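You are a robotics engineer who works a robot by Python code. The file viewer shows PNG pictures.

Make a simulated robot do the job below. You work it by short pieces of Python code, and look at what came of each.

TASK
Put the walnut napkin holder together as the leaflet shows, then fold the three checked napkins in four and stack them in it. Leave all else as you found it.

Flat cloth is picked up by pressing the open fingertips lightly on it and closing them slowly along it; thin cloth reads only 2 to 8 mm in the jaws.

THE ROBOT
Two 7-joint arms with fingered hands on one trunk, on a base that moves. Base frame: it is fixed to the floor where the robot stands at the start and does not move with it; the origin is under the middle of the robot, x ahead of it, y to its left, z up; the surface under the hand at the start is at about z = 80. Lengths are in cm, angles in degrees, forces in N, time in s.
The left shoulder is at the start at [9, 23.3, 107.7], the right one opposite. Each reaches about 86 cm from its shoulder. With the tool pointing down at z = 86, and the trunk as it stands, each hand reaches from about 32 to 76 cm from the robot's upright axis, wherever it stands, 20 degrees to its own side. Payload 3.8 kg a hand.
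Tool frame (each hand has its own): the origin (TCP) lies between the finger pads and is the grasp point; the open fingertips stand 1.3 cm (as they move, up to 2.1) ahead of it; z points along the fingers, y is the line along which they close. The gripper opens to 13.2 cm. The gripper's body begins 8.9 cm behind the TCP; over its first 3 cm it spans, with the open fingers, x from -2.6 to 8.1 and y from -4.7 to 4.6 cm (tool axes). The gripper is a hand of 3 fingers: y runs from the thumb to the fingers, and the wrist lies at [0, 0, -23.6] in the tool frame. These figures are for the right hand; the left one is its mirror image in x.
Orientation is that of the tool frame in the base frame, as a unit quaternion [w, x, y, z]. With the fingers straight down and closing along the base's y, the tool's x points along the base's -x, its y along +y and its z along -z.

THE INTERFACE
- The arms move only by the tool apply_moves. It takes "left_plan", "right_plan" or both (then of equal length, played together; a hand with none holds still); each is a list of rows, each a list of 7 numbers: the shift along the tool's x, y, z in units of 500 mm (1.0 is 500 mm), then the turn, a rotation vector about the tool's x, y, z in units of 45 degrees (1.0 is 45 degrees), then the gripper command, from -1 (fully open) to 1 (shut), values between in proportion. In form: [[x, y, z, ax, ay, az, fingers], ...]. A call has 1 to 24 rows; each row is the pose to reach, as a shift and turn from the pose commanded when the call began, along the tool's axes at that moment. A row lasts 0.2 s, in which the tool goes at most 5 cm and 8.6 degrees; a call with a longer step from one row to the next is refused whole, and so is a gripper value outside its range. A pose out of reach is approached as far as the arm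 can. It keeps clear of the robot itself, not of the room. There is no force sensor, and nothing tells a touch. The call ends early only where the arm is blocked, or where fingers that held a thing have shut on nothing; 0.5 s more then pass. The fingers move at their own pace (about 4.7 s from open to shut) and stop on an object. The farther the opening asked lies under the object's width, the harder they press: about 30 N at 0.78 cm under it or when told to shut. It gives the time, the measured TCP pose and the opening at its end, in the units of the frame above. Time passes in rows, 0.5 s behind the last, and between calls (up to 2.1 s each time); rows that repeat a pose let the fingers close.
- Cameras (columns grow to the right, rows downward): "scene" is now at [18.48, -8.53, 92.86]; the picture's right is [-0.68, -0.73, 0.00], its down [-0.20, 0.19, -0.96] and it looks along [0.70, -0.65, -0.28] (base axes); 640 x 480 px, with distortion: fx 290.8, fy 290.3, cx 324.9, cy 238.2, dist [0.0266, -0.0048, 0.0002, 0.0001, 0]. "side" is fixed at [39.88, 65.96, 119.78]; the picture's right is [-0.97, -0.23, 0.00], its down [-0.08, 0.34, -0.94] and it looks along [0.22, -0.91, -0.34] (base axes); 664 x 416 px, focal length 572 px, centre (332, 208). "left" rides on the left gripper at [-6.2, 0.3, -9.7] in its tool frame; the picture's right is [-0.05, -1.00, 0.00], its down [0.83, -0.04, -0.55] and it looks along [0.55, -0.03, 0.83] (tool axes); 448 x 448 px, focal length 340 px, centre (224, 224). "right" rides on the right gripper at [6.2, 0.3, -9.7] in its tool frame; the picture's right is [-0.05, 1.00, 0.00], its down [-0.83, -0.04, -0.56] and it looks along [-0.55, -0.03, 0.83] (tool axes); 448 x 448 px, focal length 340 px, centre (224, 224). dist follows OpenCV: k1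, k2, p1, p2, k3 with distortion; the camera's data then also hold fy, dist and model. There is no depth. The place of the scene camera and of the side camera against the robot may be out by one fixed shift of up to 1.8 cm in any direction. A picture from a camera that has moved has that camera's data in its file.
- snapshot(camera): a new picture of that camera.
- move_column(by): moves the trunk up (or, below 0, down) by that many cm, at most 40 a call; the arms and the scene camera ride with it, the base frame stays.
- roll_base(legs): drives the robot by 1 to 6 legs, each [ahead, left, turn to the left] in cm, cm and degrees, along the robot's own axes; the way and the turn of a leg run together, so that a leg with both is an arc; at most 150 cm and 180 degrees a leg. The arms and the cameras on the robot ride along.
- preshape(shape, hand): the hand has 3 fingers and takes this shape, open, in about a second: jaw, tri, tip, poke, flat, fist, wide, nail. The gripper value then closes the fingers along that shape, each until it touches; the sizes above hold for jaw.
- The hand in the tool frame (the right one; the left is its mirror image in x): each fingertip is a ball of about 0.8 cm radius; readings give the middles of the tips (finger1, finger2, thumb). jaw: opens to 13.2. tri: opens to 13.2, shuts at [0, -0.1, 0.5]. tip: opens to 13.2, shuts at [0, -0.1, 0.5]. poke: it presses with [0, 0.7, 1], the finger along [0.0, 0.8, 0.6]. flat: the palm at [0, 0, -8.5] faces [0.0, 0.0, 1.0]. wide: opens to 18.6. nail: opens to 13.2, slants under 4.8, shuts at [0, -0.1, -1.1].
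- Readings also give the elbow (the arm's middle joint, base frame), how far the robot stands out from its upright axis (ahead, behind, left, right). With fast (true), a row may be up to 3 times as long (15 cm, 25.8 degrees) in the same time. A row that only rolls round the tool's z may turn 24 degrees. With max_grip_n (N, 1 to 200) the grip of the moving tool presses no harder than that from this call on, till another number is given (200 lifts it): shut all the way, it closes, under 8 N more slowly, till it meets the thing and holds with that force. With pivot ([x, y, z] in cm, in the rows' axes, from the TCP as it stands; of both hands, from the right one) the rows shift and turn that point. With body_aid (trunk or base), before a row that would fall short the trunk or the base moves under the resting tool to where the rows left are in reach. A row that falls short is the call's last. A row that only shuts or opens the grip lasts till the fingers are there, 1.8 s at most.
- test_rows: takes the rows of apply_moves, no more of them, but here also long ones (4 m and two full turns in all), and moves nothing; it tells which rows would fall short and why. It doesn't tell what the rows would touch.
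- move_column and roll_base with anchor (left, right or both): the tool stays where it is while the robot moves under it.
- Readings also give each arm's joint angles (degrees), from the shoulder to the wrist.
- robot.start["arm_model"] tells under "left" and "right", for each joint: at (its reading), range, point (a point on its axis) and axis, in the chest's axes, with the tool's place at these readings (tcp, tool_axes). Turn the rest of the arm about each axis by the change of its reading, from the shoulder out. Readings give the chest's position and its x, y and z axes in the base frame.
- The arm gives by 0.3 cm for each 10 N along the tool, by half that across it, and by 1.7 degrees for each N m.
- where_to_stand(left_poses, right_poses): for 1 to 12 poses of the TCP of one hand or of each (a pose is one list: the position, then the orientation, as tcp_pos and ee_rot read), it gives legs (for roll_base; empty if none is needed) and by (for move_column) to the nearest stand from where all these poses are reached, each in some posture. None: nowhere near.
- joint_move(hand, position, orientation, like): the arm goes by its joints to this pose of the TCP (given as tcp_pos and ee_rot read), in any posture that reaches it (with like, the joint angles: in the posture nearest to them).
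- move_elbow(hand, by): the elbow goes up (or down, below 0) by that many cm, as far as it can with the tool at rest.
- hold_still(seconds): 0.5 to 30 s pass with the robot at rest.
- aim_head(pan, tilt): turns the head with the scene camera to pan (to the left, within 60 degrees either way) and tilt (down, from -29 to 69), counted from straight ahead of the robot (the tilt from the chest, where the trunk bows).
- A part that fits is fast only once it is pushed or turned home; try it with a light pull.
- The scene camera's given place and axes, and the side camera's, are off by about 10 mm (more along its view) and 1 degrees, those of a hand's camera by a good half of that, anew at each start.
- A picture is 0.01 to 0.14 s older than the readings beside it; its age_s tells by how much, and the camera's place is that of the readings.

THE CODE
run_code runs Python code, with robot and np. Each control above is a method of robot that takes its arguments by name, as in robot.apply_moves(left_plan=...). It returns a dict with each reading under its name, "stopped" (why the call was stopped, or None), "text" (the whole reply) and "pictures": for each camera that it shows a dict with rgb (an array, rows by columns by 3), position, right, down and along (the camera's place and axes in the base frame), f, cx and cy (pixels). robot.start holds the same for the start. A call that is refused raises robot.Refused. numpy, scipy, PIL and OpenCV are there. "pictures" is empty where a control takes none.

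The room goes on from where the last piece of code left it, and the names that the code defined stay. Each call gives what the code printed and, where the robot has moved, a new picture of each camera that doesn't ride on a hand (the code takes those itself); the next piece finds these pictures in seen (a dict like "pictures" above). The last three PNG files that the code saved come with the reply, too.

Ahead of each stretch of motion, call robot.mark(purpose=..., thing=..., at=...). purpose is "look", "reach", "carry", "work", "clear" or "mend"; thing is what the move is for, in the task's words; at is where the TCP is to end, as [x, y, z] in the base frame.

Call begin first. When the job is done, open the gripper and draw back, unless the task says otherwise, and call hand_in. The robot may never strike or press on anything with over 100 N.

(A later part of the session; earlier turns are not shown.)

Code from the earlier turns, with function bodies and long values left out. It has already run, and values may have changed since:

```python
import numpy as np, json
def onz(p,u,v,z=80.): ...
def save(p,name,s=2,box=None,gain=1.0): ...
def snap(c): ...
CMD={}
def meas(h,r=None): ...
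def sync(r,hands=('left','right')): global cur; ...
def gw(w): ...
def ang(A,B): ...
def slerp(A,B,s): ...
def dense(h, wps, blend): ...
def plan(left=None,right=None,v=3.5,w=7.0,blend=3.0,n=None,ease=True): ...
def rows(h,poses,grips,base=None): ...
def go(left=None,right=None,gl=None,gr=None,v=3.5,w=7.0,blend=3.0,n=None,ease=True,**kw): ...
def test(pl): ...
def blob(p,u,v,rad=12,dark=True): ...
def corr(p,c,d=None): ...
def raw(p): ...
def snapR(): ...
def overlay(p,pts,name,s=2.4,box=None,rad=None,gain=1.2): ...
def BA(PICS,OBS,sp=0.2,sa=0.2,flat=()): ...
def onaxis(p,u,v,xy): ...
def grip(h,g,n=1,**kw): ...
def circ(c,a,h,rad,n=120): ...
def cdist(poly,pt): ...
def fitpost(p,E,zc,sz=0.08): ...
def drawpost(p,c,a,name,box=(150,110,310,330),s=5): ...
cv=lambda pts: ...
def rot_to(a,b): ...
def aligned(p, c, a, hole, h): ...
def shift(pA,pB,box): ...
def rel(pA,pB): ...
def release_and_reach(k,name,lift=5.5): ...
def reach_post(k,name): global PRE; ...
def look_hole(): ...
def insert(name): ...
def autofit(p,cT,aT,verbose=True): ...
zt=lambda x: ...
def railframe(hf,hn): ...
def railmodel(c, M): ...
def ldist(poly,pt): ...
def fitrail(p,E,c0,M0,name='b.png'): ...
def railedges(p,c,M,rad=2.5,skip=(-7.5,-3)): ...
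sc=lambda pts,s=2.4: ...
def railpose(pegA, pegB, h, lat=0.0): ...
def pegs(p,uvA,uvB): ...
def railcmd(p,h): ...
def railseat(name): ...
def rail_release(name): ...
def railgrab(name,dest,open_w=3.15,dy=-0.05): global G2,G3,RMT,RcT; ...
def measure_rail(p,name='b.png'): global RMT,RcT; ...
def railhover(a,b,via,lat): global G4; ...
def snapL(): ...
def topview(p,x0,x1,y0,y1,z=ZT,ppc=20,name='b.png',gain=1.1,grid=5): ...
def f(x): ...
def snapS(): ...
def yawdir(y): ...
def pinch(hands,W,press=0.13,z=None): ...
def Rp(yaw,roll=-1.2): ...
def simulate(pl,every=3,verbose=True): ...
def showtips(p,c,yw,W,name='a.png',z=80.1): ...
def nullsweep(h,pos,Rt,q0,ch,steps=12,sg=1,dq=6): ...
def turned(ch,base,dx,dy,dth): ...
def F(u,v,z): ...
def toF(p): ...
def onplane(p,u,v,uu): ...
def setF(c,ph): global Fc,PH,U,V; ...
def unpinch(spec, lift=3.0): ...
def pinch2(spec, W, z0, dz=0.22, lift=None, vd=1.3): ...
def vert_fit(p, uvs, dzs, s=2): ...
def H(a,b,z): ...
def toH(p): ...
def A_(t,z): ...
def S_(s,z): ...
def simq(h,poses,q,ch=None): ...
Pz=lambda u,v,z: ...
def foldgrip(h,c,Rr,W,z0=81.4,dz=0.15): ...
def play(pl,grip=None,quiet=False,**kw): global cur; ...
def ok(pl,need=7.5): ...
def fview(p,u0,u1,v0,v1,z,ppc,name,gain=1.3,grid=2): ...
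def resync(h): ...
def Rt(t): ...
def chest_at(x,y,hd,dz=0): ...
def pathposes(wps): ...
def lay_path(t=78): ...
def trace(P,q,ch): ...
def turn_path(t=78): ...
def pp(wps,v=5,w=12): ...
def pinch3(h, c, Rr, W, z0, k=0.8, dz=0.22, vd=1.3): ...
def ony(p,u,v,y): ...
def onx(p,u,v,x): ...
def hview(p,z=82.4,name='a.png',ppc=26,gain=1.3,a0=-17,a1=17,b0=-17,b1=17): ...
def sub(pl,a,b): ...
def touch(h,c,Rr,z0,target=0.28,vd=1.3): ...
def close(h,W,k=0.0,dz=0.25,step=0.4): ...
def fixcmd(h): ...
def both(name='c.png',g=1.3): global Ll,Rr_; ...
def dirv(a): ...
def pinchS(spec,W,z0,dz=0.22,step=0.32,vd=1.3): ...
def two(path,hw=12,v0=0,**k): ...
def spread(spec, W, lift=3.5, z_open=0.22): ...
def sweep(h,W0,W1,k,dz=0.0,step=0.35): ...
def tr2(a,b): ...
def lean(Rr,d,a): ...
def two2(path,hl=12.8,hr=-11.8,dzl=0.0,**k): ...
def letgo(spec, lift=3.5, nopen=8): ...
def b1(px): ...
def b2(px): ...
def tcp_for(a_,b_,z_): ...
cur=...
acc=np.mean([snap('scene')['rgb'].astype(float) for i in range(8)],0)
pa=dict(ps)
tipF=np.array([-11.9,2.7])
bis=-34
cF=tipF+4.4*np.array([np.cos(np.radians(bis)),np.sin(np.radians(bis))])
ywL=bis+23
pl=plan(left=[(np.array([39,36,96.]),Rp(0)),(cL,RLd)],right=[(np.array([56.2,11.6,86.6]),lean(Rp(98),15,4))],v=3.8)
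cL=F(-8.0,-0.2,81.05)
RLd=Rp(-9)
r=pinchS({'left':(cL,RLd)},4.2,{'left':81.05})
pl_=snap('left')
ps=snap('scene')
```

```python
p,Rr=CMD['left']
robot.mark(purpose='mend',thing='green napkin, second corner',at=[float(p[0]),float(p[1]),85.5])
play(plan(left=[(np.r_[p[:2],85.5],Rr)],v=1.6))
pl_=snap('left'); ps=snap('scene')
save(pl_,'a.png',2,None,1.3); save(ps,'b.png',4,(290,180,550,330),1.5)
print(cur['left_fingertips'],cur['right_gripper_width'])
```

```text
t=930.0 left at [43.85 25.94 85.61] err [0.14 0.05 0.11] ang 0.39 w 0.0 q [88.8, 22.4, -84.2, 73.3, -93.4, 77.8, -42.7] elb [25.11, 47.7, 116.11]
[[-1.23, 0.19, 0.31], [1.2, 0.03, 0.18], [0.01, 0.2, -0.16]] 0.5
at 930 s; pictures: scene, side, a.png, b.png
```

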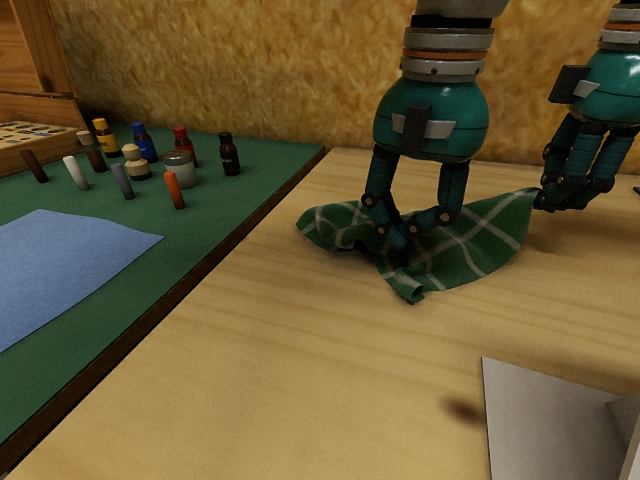

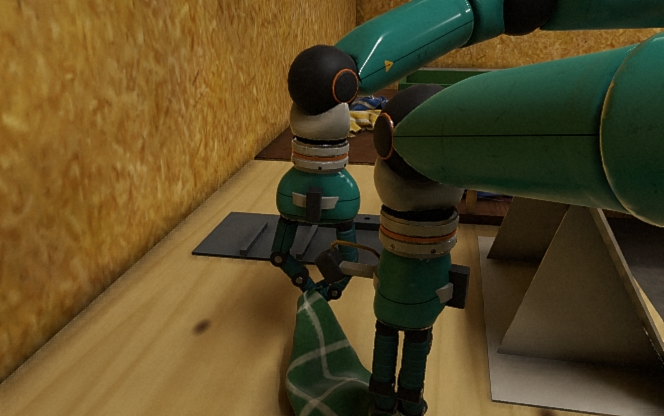

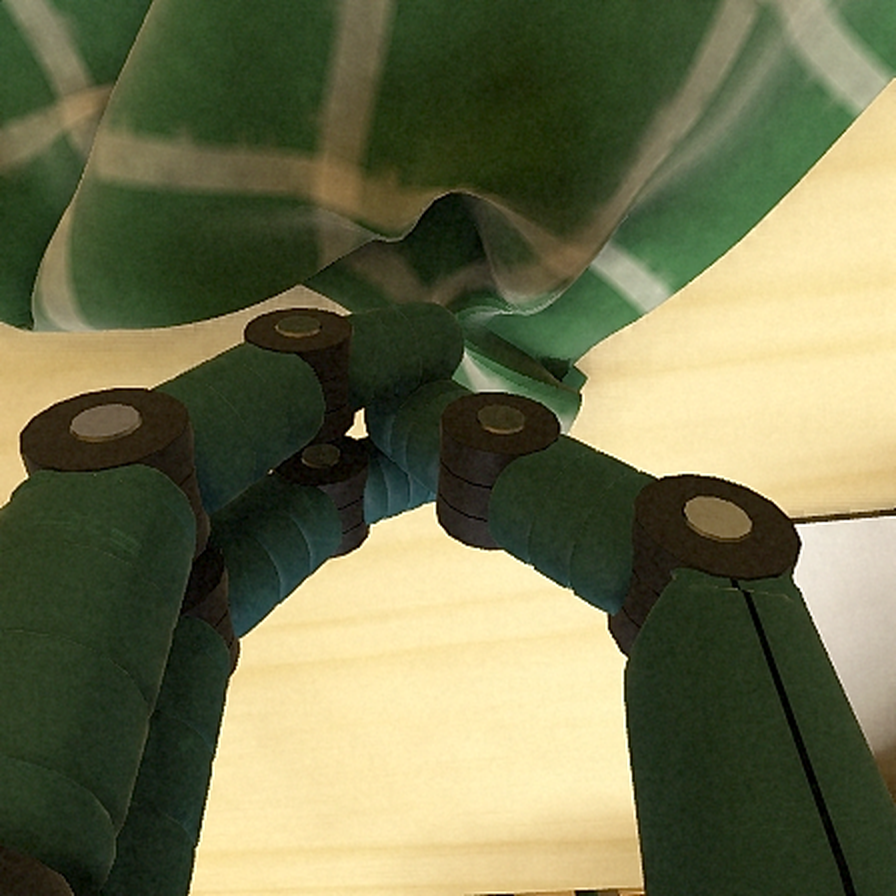

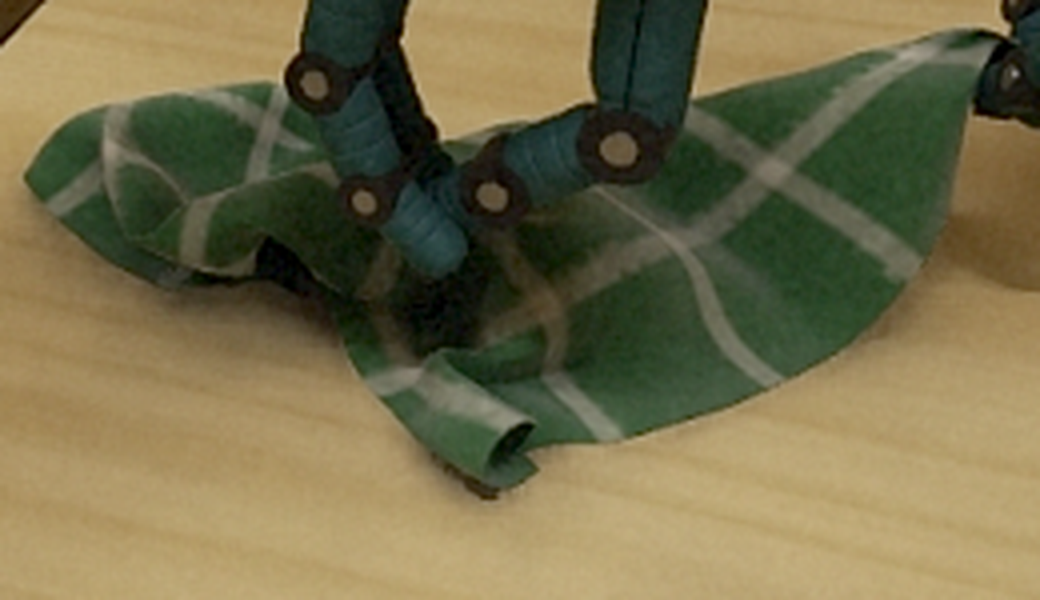

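```python
A=onz(ps,420,286.2,82.0); B=onz(ps,399.5,267.5,82.0); print(toF(A),toF(B),toF(onz(ps,424.5,297,80.3)),toF(onz(ps,412,302,80.3)))
cL=F(-9.3,-0.3,86.0); ywL=38; RLd=Rp(ywL)
pl=plan(left=[(cL,RLd)],v=2,w=7); n=len(pl['left']); print(n)
if ok(pl,5.5):
    robot.mark(purpose='mend',thing='green napkin, second corner',at=[float(cL[0]),float(cL[1]),81.0])
    play(pl,{'left':[gw(4.2)]*n})
    pl_=snap('left'); ps=snap('scene')
    showtips(pl_,cL,ywL,4.2,'a.png')
    fview(pl_,-18,0,-10,10,81.0,48,'b.png',1.2)
    save(ps,'c.png',4,(290,180,550,330),1.5)
```

```text
[-10.5  -2.3  82. ] [-7.5 -0.8 82. ] [-10.5  -3.1  80.3] [-11.2  -1.6  80.3]
9
left end q [ 88.  23. -83.  76. -93.  79.   6.] elbow [ 25.  48. 116.] wrist [ 43.  25. 110.] min clear [33.8 15.3 15.2] margin 36 ik err 0.01
t=932.3 left at [42.72 25.36 86.12] err [0.16 0.07 0.12] ang 0.42 w 4.15 q [88.5, 22.8, -83.0, 75.7, -93.4, 79.3, 6.1] elb [24.99, 48.0, 116.09]
at 932 s; pictures: scene, side, a.png, b.png, c.png
```

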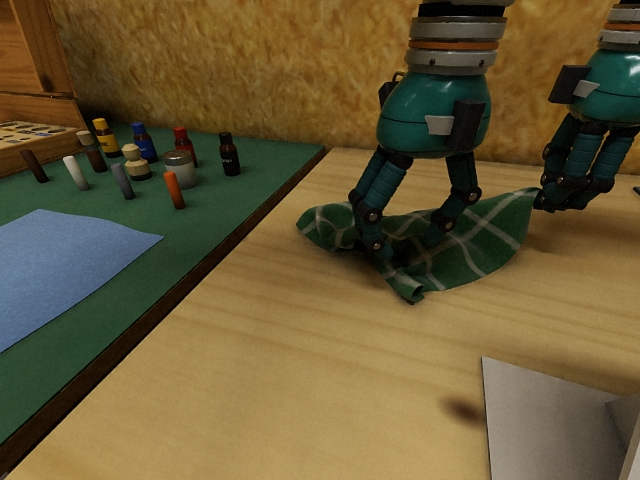

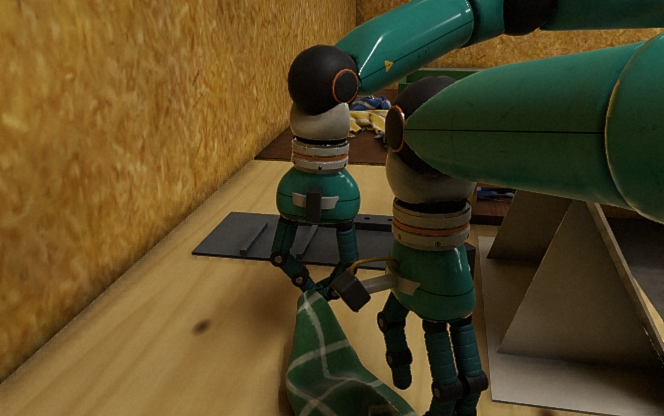

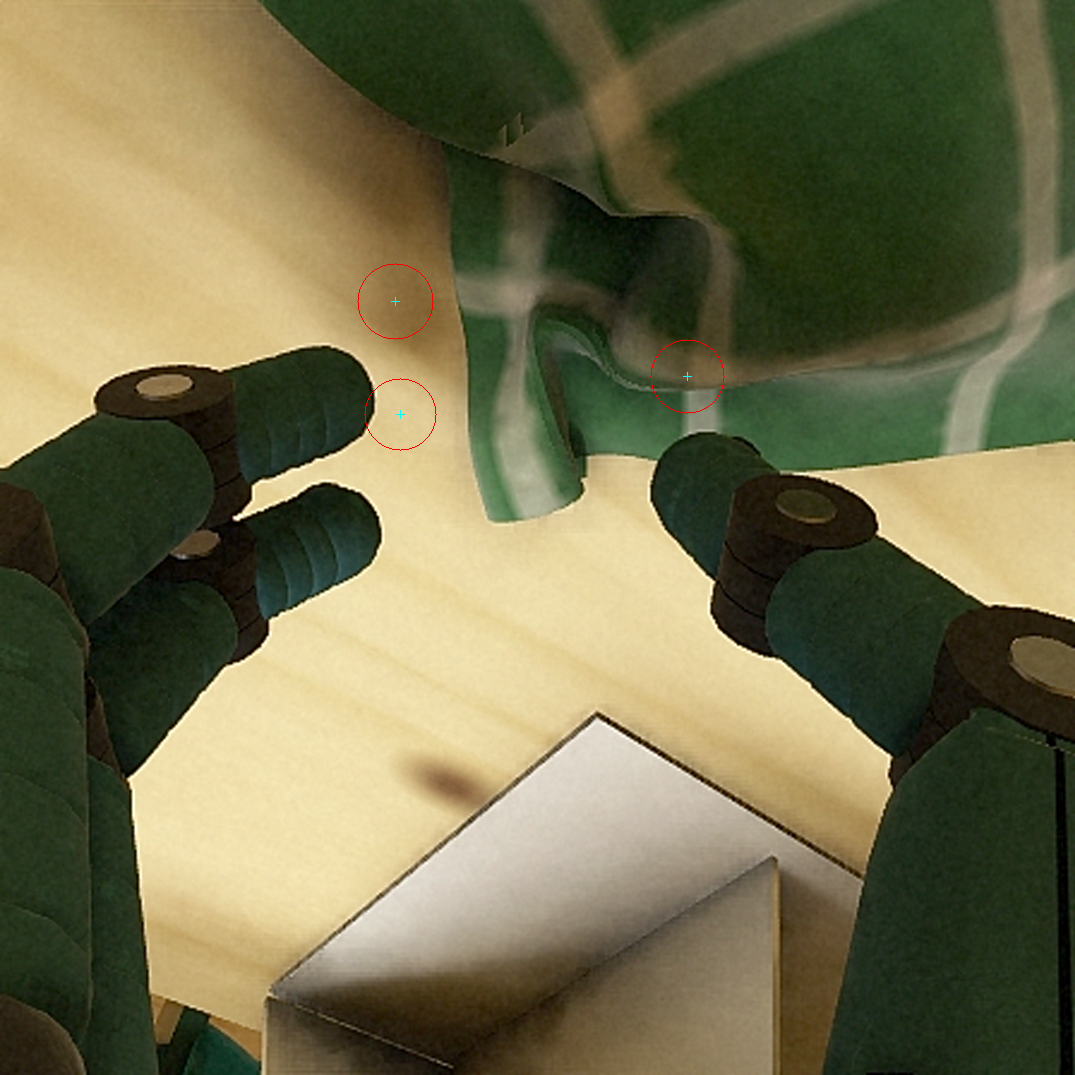

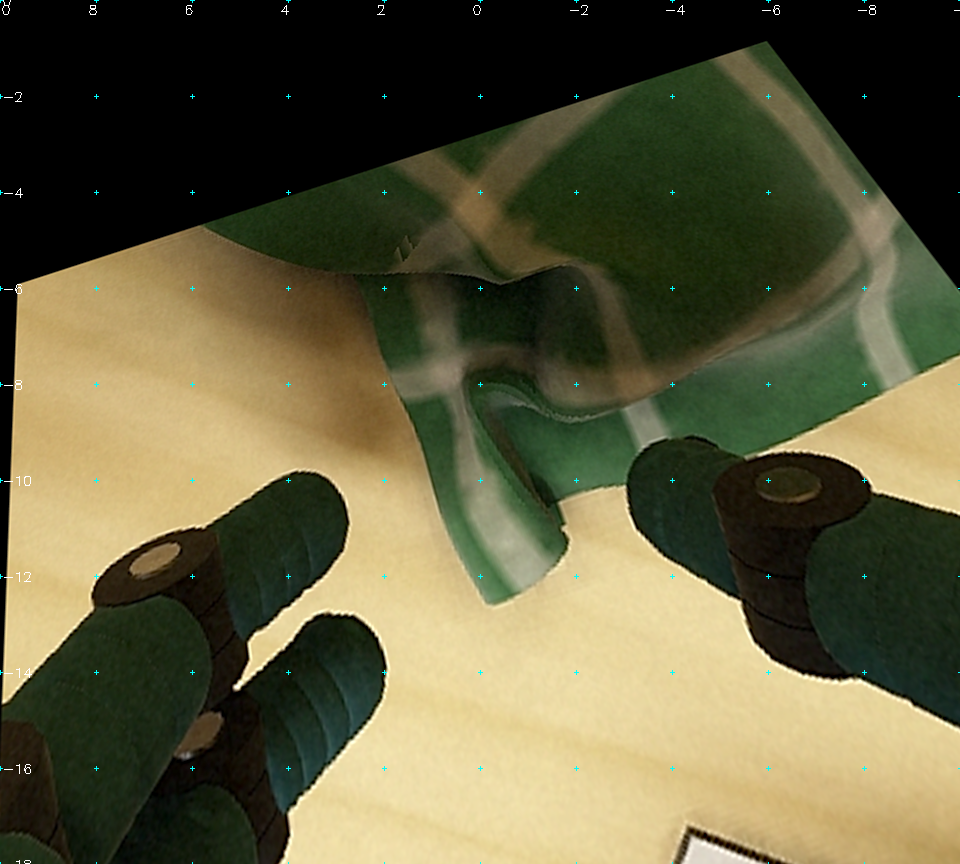

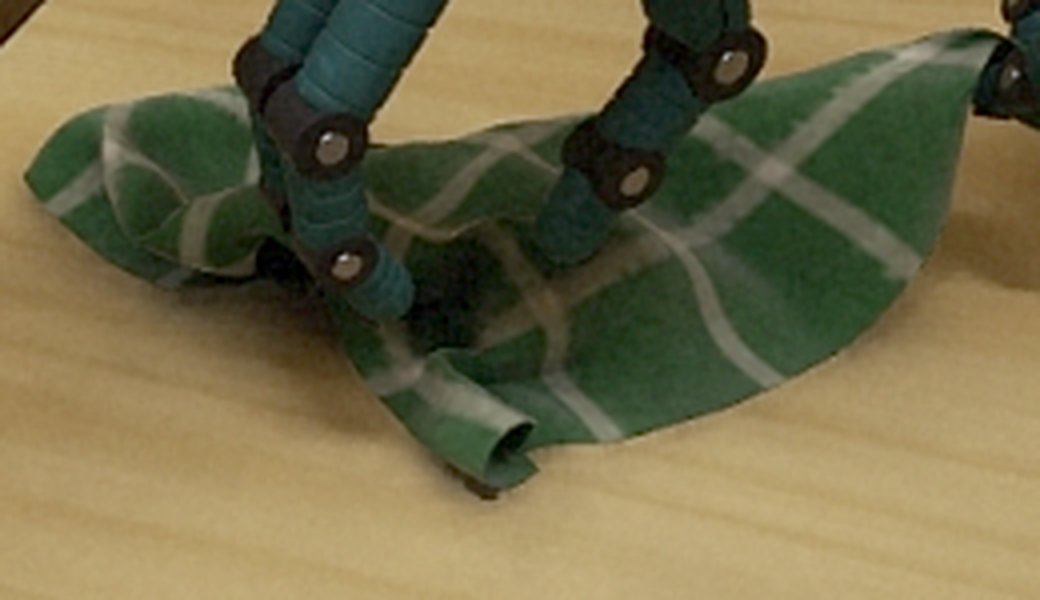

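```python
cL=F(-9.25,0.15,81.05)
robot.mark(purpose='reach',thing='green napkin, second corner',at=[float(x) for x in cL])
pl=plan(left=[(cL,RLd)],v=1.4); n=len(pl['left'])
ws=list(np.linspace(4.0,3.4,n)); 
d=RLd[:,1].copy(); d[2]=0; d/=np.linalg.norm(d)
w2=list(np.arange(3.0,0.3,-0.4))+[0,0,0]; m=len(w2)-3; tot=0.5*((3.4+1.7)/2-0.65)
pl['left']+=[(cL-d*tot*min(1,(i+1)/(m+0.5))-[0,0,0.15*min(1,(i+1)/(0.7*m))],RLd) for i in range(len(w2))]
r=play(pl,{'left':[gw(w) for w in ws+w2]})
print(r['left_fingertips'],r['right_gripper_width'])
pl_=snap('left'); ps=snap('scene')
save(pl_,'a.png',2,None,1.3); save(ps,'b.png',4,(290,180,550,330),1.5)
```

```text
t=936.0 left at [43.14 25.02 81.13] err [0.13 0.04 0.23] ang 0.45 w 0.9 q [84.7, 18.8, -85.3, 69.6, -96.2, 75.4, 3.7] elb [24.9, 46.5, 113.21]
[[-1.15, 0.72, 0.21], [1.23, 0.86, 0.28], [-0.02, -0.42, -0.09]] 0.5
at 936 s; pictures: scene, side, a.png, b.png
```

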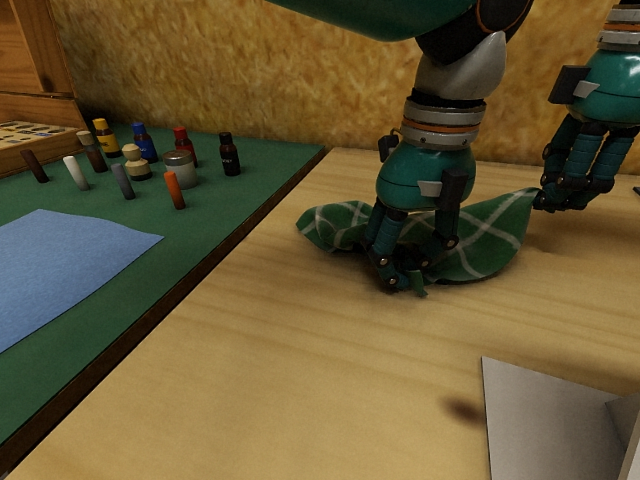

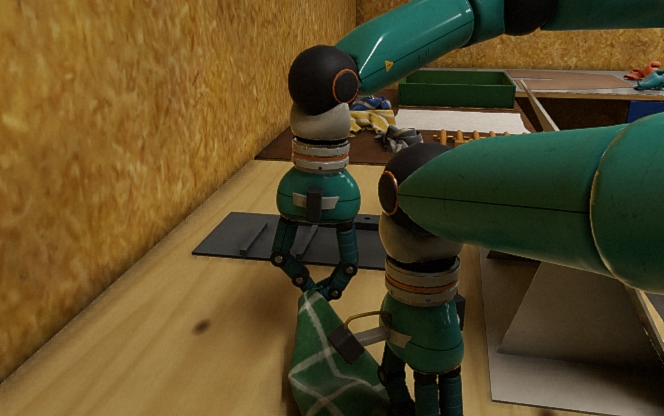

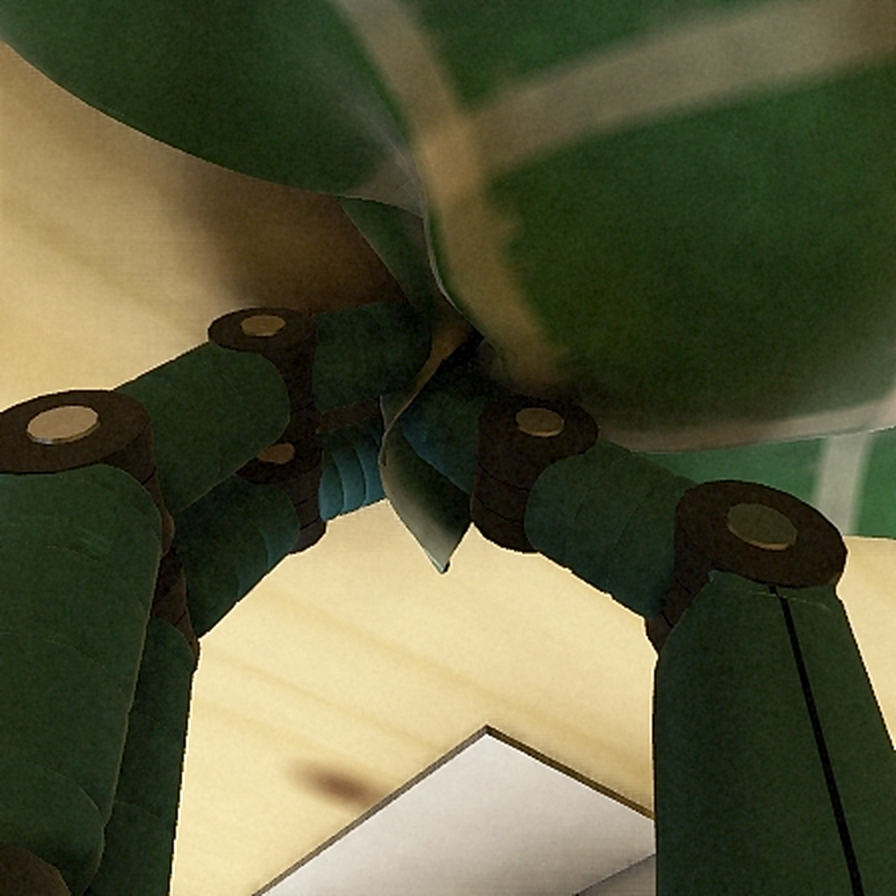

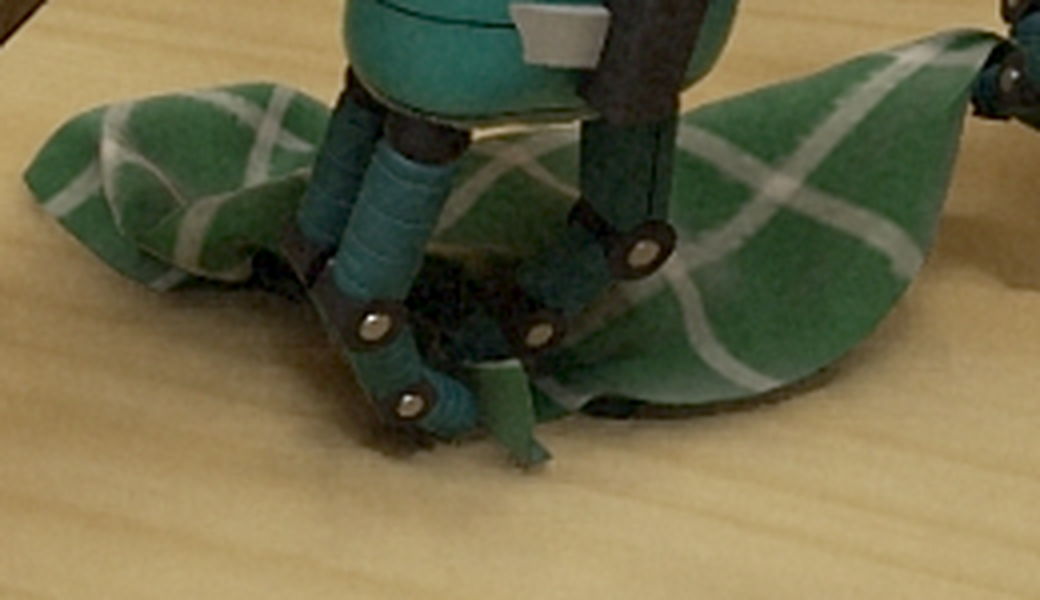

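```python
RL=Rp(25); RR=Rp(72)
pl=plan(left=[(F(-8.5,1.5,88),Rp(35)),(F(-6.5,7.5,102),Rp(28)),(F(-6,8.3,112),RL)],
        right=[(F(-3.2,-17,91),lean(Rp(92),15,2)),(F(-5.5,-13.0,102.5),Rp(78)),(F(-6,-12.5,112),RR)],v=3.0)
print(len(pl['left']),[round(float(np.linalg.norm(a[0]-b[0])),1) for a,b in zip(pl['left'],pl['right'])])
if ok(pl,5.5):
    robot.mark(purpose='work',thing='green napkin: hang it open',at=[float(x) for x in F(-6,8.3,112)])
    r=play(pl)
    ps=snap('scene'); pd=snap('side')
    save(ps,'a.png',2,None,1.4)
```

```text
13 [19.5, 19.4, 19.3, 19.3, 19.4, 19.5, 19.8, 20.2, 20.5, 20.6, 20.7, 20.8, 20.8]
left end q [106.  42. -71.  80. -76. 101. -15.] elbow [ 21.  54. 130.] wrist [ 42.  34. 136.] min clear [32.9 15.6 15.6] margin 14 ik err 0.0
right end q [109.  48. -81.  73. -70.  96.  79.] elbow [ 34.  -9. 132.] wrist [ 51.  15. 136.] min clear [11.7 12.6 19.7] margin 19 ik err 0.01
t=939.3 left at [ 42.4   34.43 112.11] err [ 0.17 -0.07  0.11] ang 0.44 w 0.75 q [107.1, 41.8, -71.4, 79.5, -75.5, 100.8, -15.7] elb [21.5, 54.29, 130.1]
t=939.3 right at [ 50.49  15.32 112.36] err [ 0.13 -0.03  0.36] ang 0.22 w 0.42 q [110.2, 48.1, -81.5, 72.8, -69.7, 96.3, 79.1] elb [34.2, -9.21, 131.89]
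at 940 s; pictures: scene, side, a.png
```

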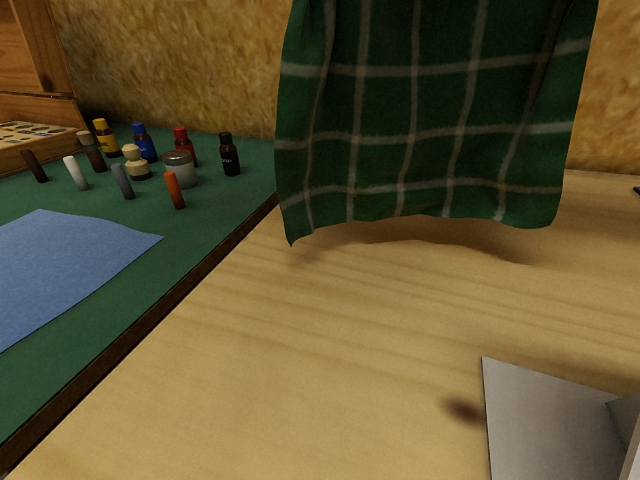

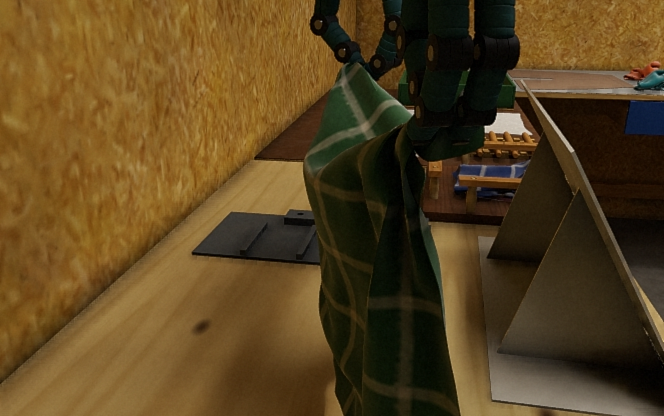

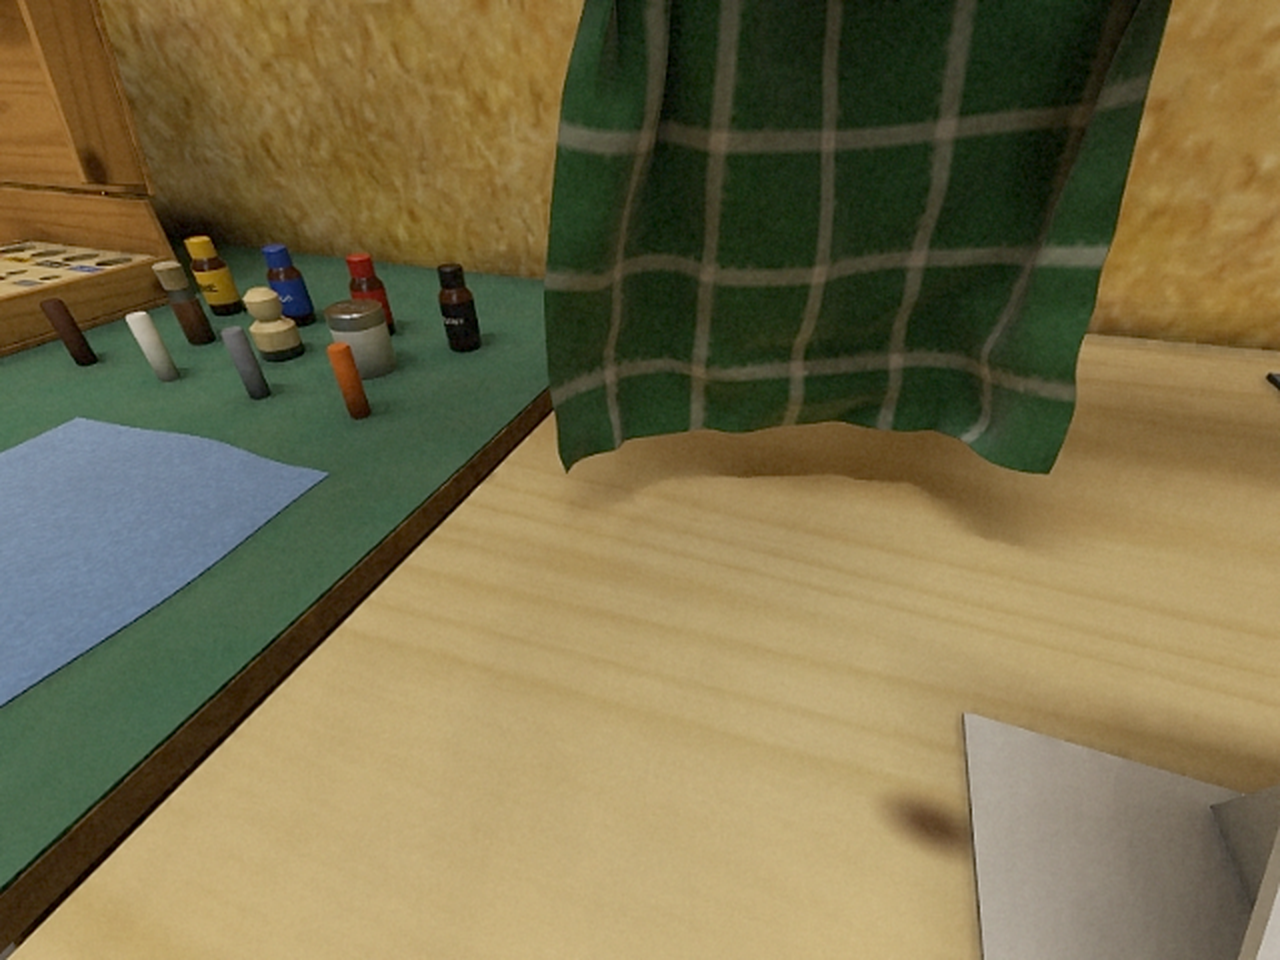

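```python
path=[(-11.0,111.0),(-10.6,107.3),(-4.8,102.0),(1.5,96.2),(4.0,93.2),(4.3,89.5),(4.3,86.0)]
pl=two2(path,8.3,-12.5,v=2.6,blend=2.0); print(len(pl['left']))
if ok(pl,5.5):
    robot.mark(purpose='work',thing='green napkin: lay its free edge flat',at=[float(x) for x in F(4.3,8.3,86)])
    r=play(pl)
    ps=snap('scene')
    save(ps,'a.png',2,None,1.4); fview(ps,-22,12,-24,22,80.4,24,'b.png',1.4)
```

```text
16
left end q [ 87.  24. -81.  48. -90.  79. -37.] elbow [ 25.  49. 116.] wrist [ 52.  38. 110.] min clear [34.9 29.  18.4] margin 15 ik err 0.01
right end q [ 90.  11. -87.  11. -78.  80.  47.] elbow [ 33.   7. 115.] wrist [ 60.  19. 110.] min clear [ 7.5  7.5 15.1] margin 9 ik err 0.02
t=945.9 left at [51.92 38.51 86.11] err [ 0.2  -0.01  0.11] ang 0.31 w 0.75 q [87.1, 24.0, -80.6, 47.0, -90.0, 79.7, -37.7] elb [24.78, 48.92, 115.53]
t=945.9 right at [59.96 19.2  86.36] err [ 0.12 -0.17  0.36] ang 0.28 w 0.4 q [90.1, 14.0, -88.1, 17.2, -77.0, 79.4, 50.2] elb [34.1, 5.79, 115.21]
at 946 s; pictures: scene, side, a.png, b.png
```

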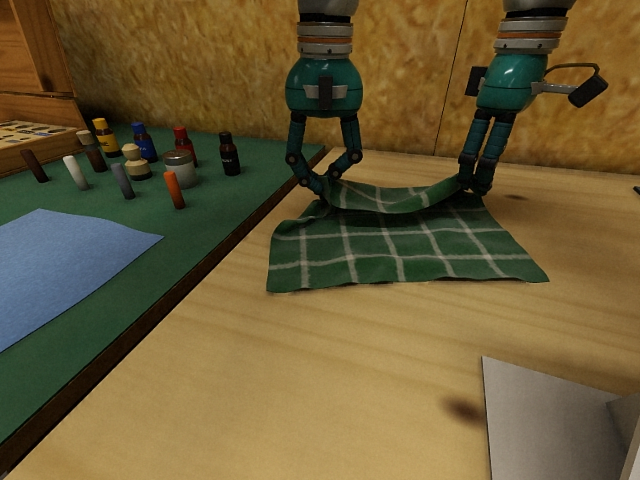

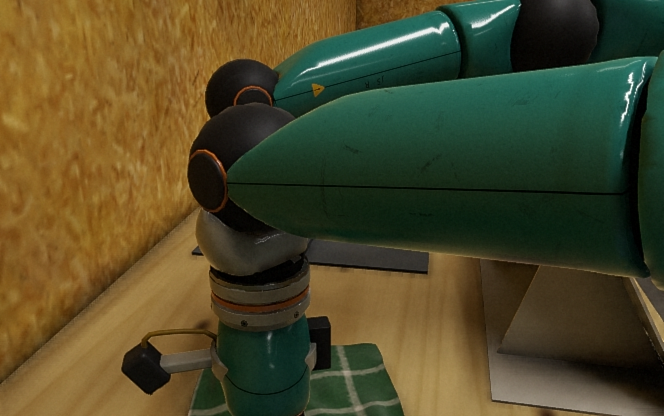

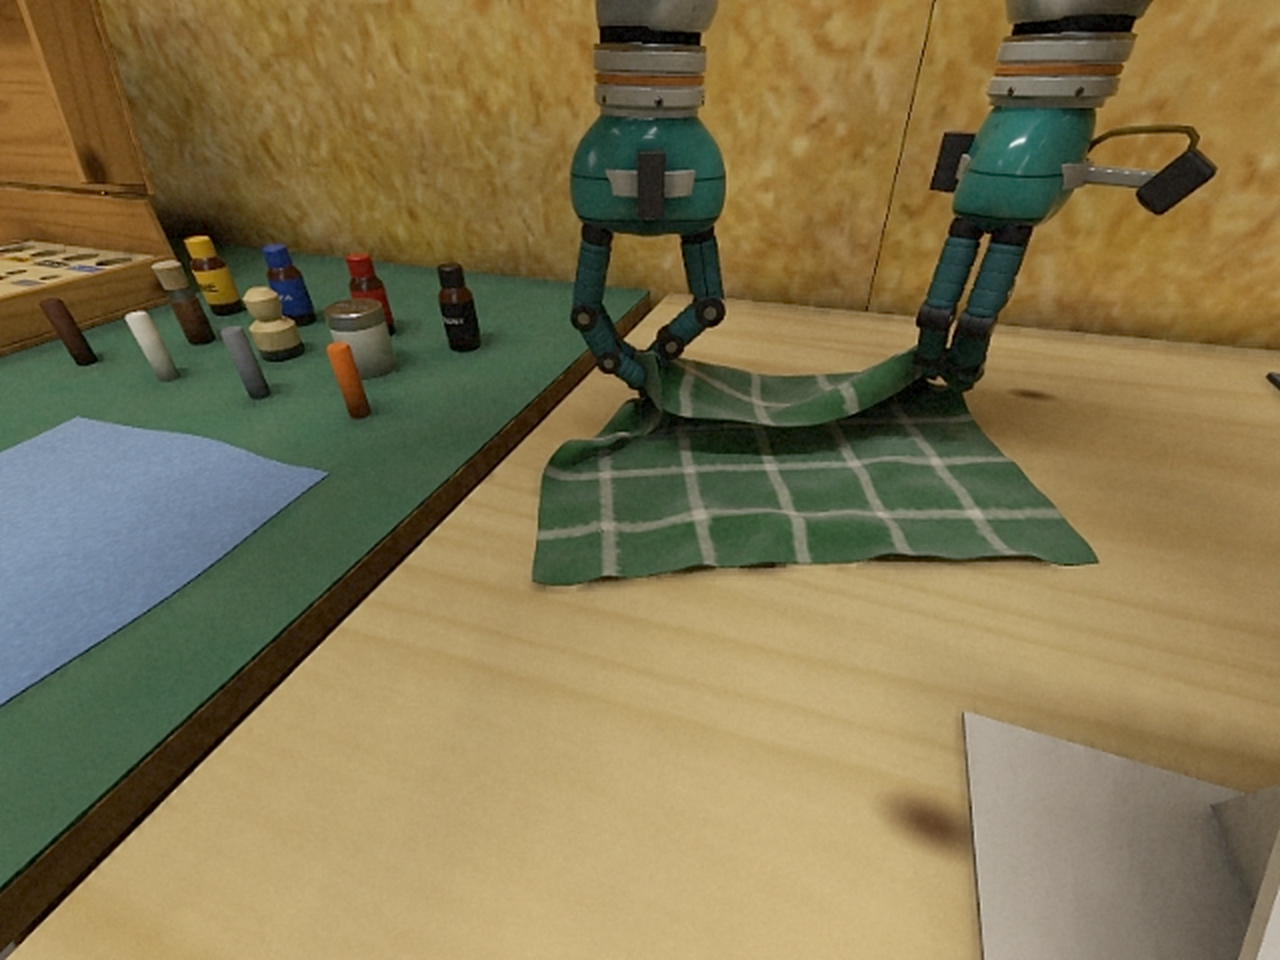

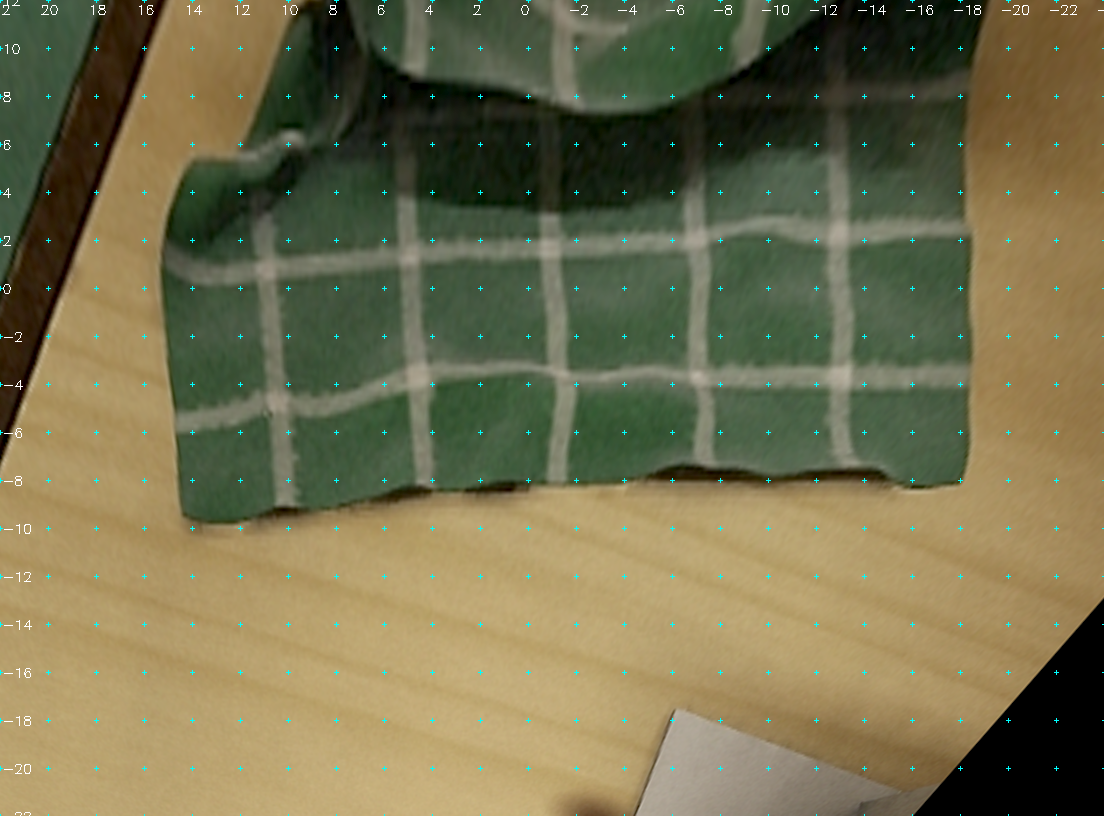

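```python
cLh=F(-7.1,12.3,87.0); cRh=F(-5.9,-13.75,87.0); RLd=Rp(-20); RRd=Rp(69)
pL,_=CMD['left']; pR,_=CMD['right']
pl=plan(left=[(F(4.0,8.6,90.5),RL),(F(-1,10.5,91.5),Rp(5)),(cLh,RLd)],right=[(F(3.8,-12.8,90.5),RR),(F(-1,-13.3,91.5),Rp(70)),(cRh,RRd)],v=2.8,blend=2.5)
no=7
pl['left']=[(pL+[0,0,0.1*i],RL) for i in range(no)]+pl['left']; pl['right']=[(pR+[0,0,0.1*i],RR) for i in range(no)]+pl['right']
n=len(pl['left']); print(n)
chk={'left':pl['left']+[(np.r_[cLh[:2],z],RLd) for z in (84,81)],'right':pl['right']+[(np.r_[cRh[:2],z],RRd) for z in (84,81)]}
good=ok(chk,5.5); print(good)
```

```text
17
left end q [  79.   41.  -85.   89. -100.   73.  -56.] elbow [ 20.  58. 114.] wrist [ 39.  37. 105.] min clear [34.9 23.3 23.3] margin 32 ik err 0.01
right end q [ 85.  40. -94.  73. -85.  66.  83.] elbow [ 36.  -9. 116.] wrist [ 51.  14. 105.] min clear [ 7.6  7.8 20.4] margin 12 ik err 0.01
True
at 949 s; pictures: scene, side
```

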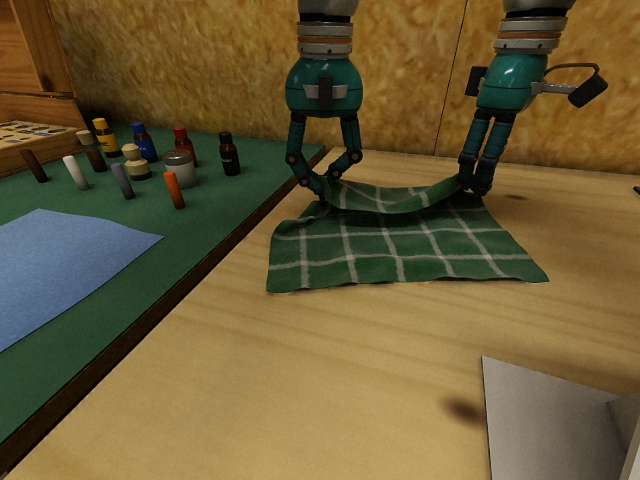

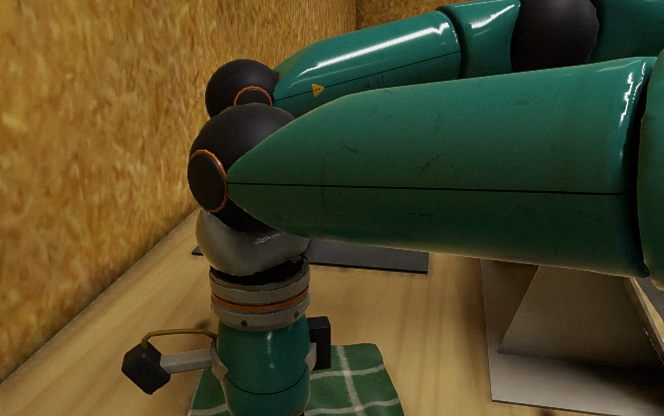

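```python
robot.mark(purpose='reach',thing='green napkin, near corners',at=[float(cLh[0]),float(cLh[1]),81.0])
r=play(pl,{'left':[gw(4.2)]*n,'right':[gw(4.2)]*n})
pl_=snap('left'); pr=snap('right'); ps=snap('scene')
showtips(pl_,cLh,-20,4.2,'a.png'); showtips(pr,cRh,69,4.2,'b.png')
fview(ps,-22,12,-24,22,80.4,24,'c.png',1.4)
```

```text
t=953.3 left at [39.85 37.77 87.11] err [0.19 0.02 0.11] ang 0.34 w 4.33 q [85.0, 43.9, -83.4, 93.4, -94.5, 77.1, -55.2] elb [20.39, 59.0, 117.9]
t=953.3 right at [51.22 14.21 87.39] err [ 0.28 -0.03  0.39] ang 0.46 w 4.2 q [88.6, 43.7, -88.9, 77.5, -84.4, 72.9, 84.2] elb [36.19, -10.2, 119.51]
at 953 s; pictures: scene, side, a.png, b.png, c.png
```

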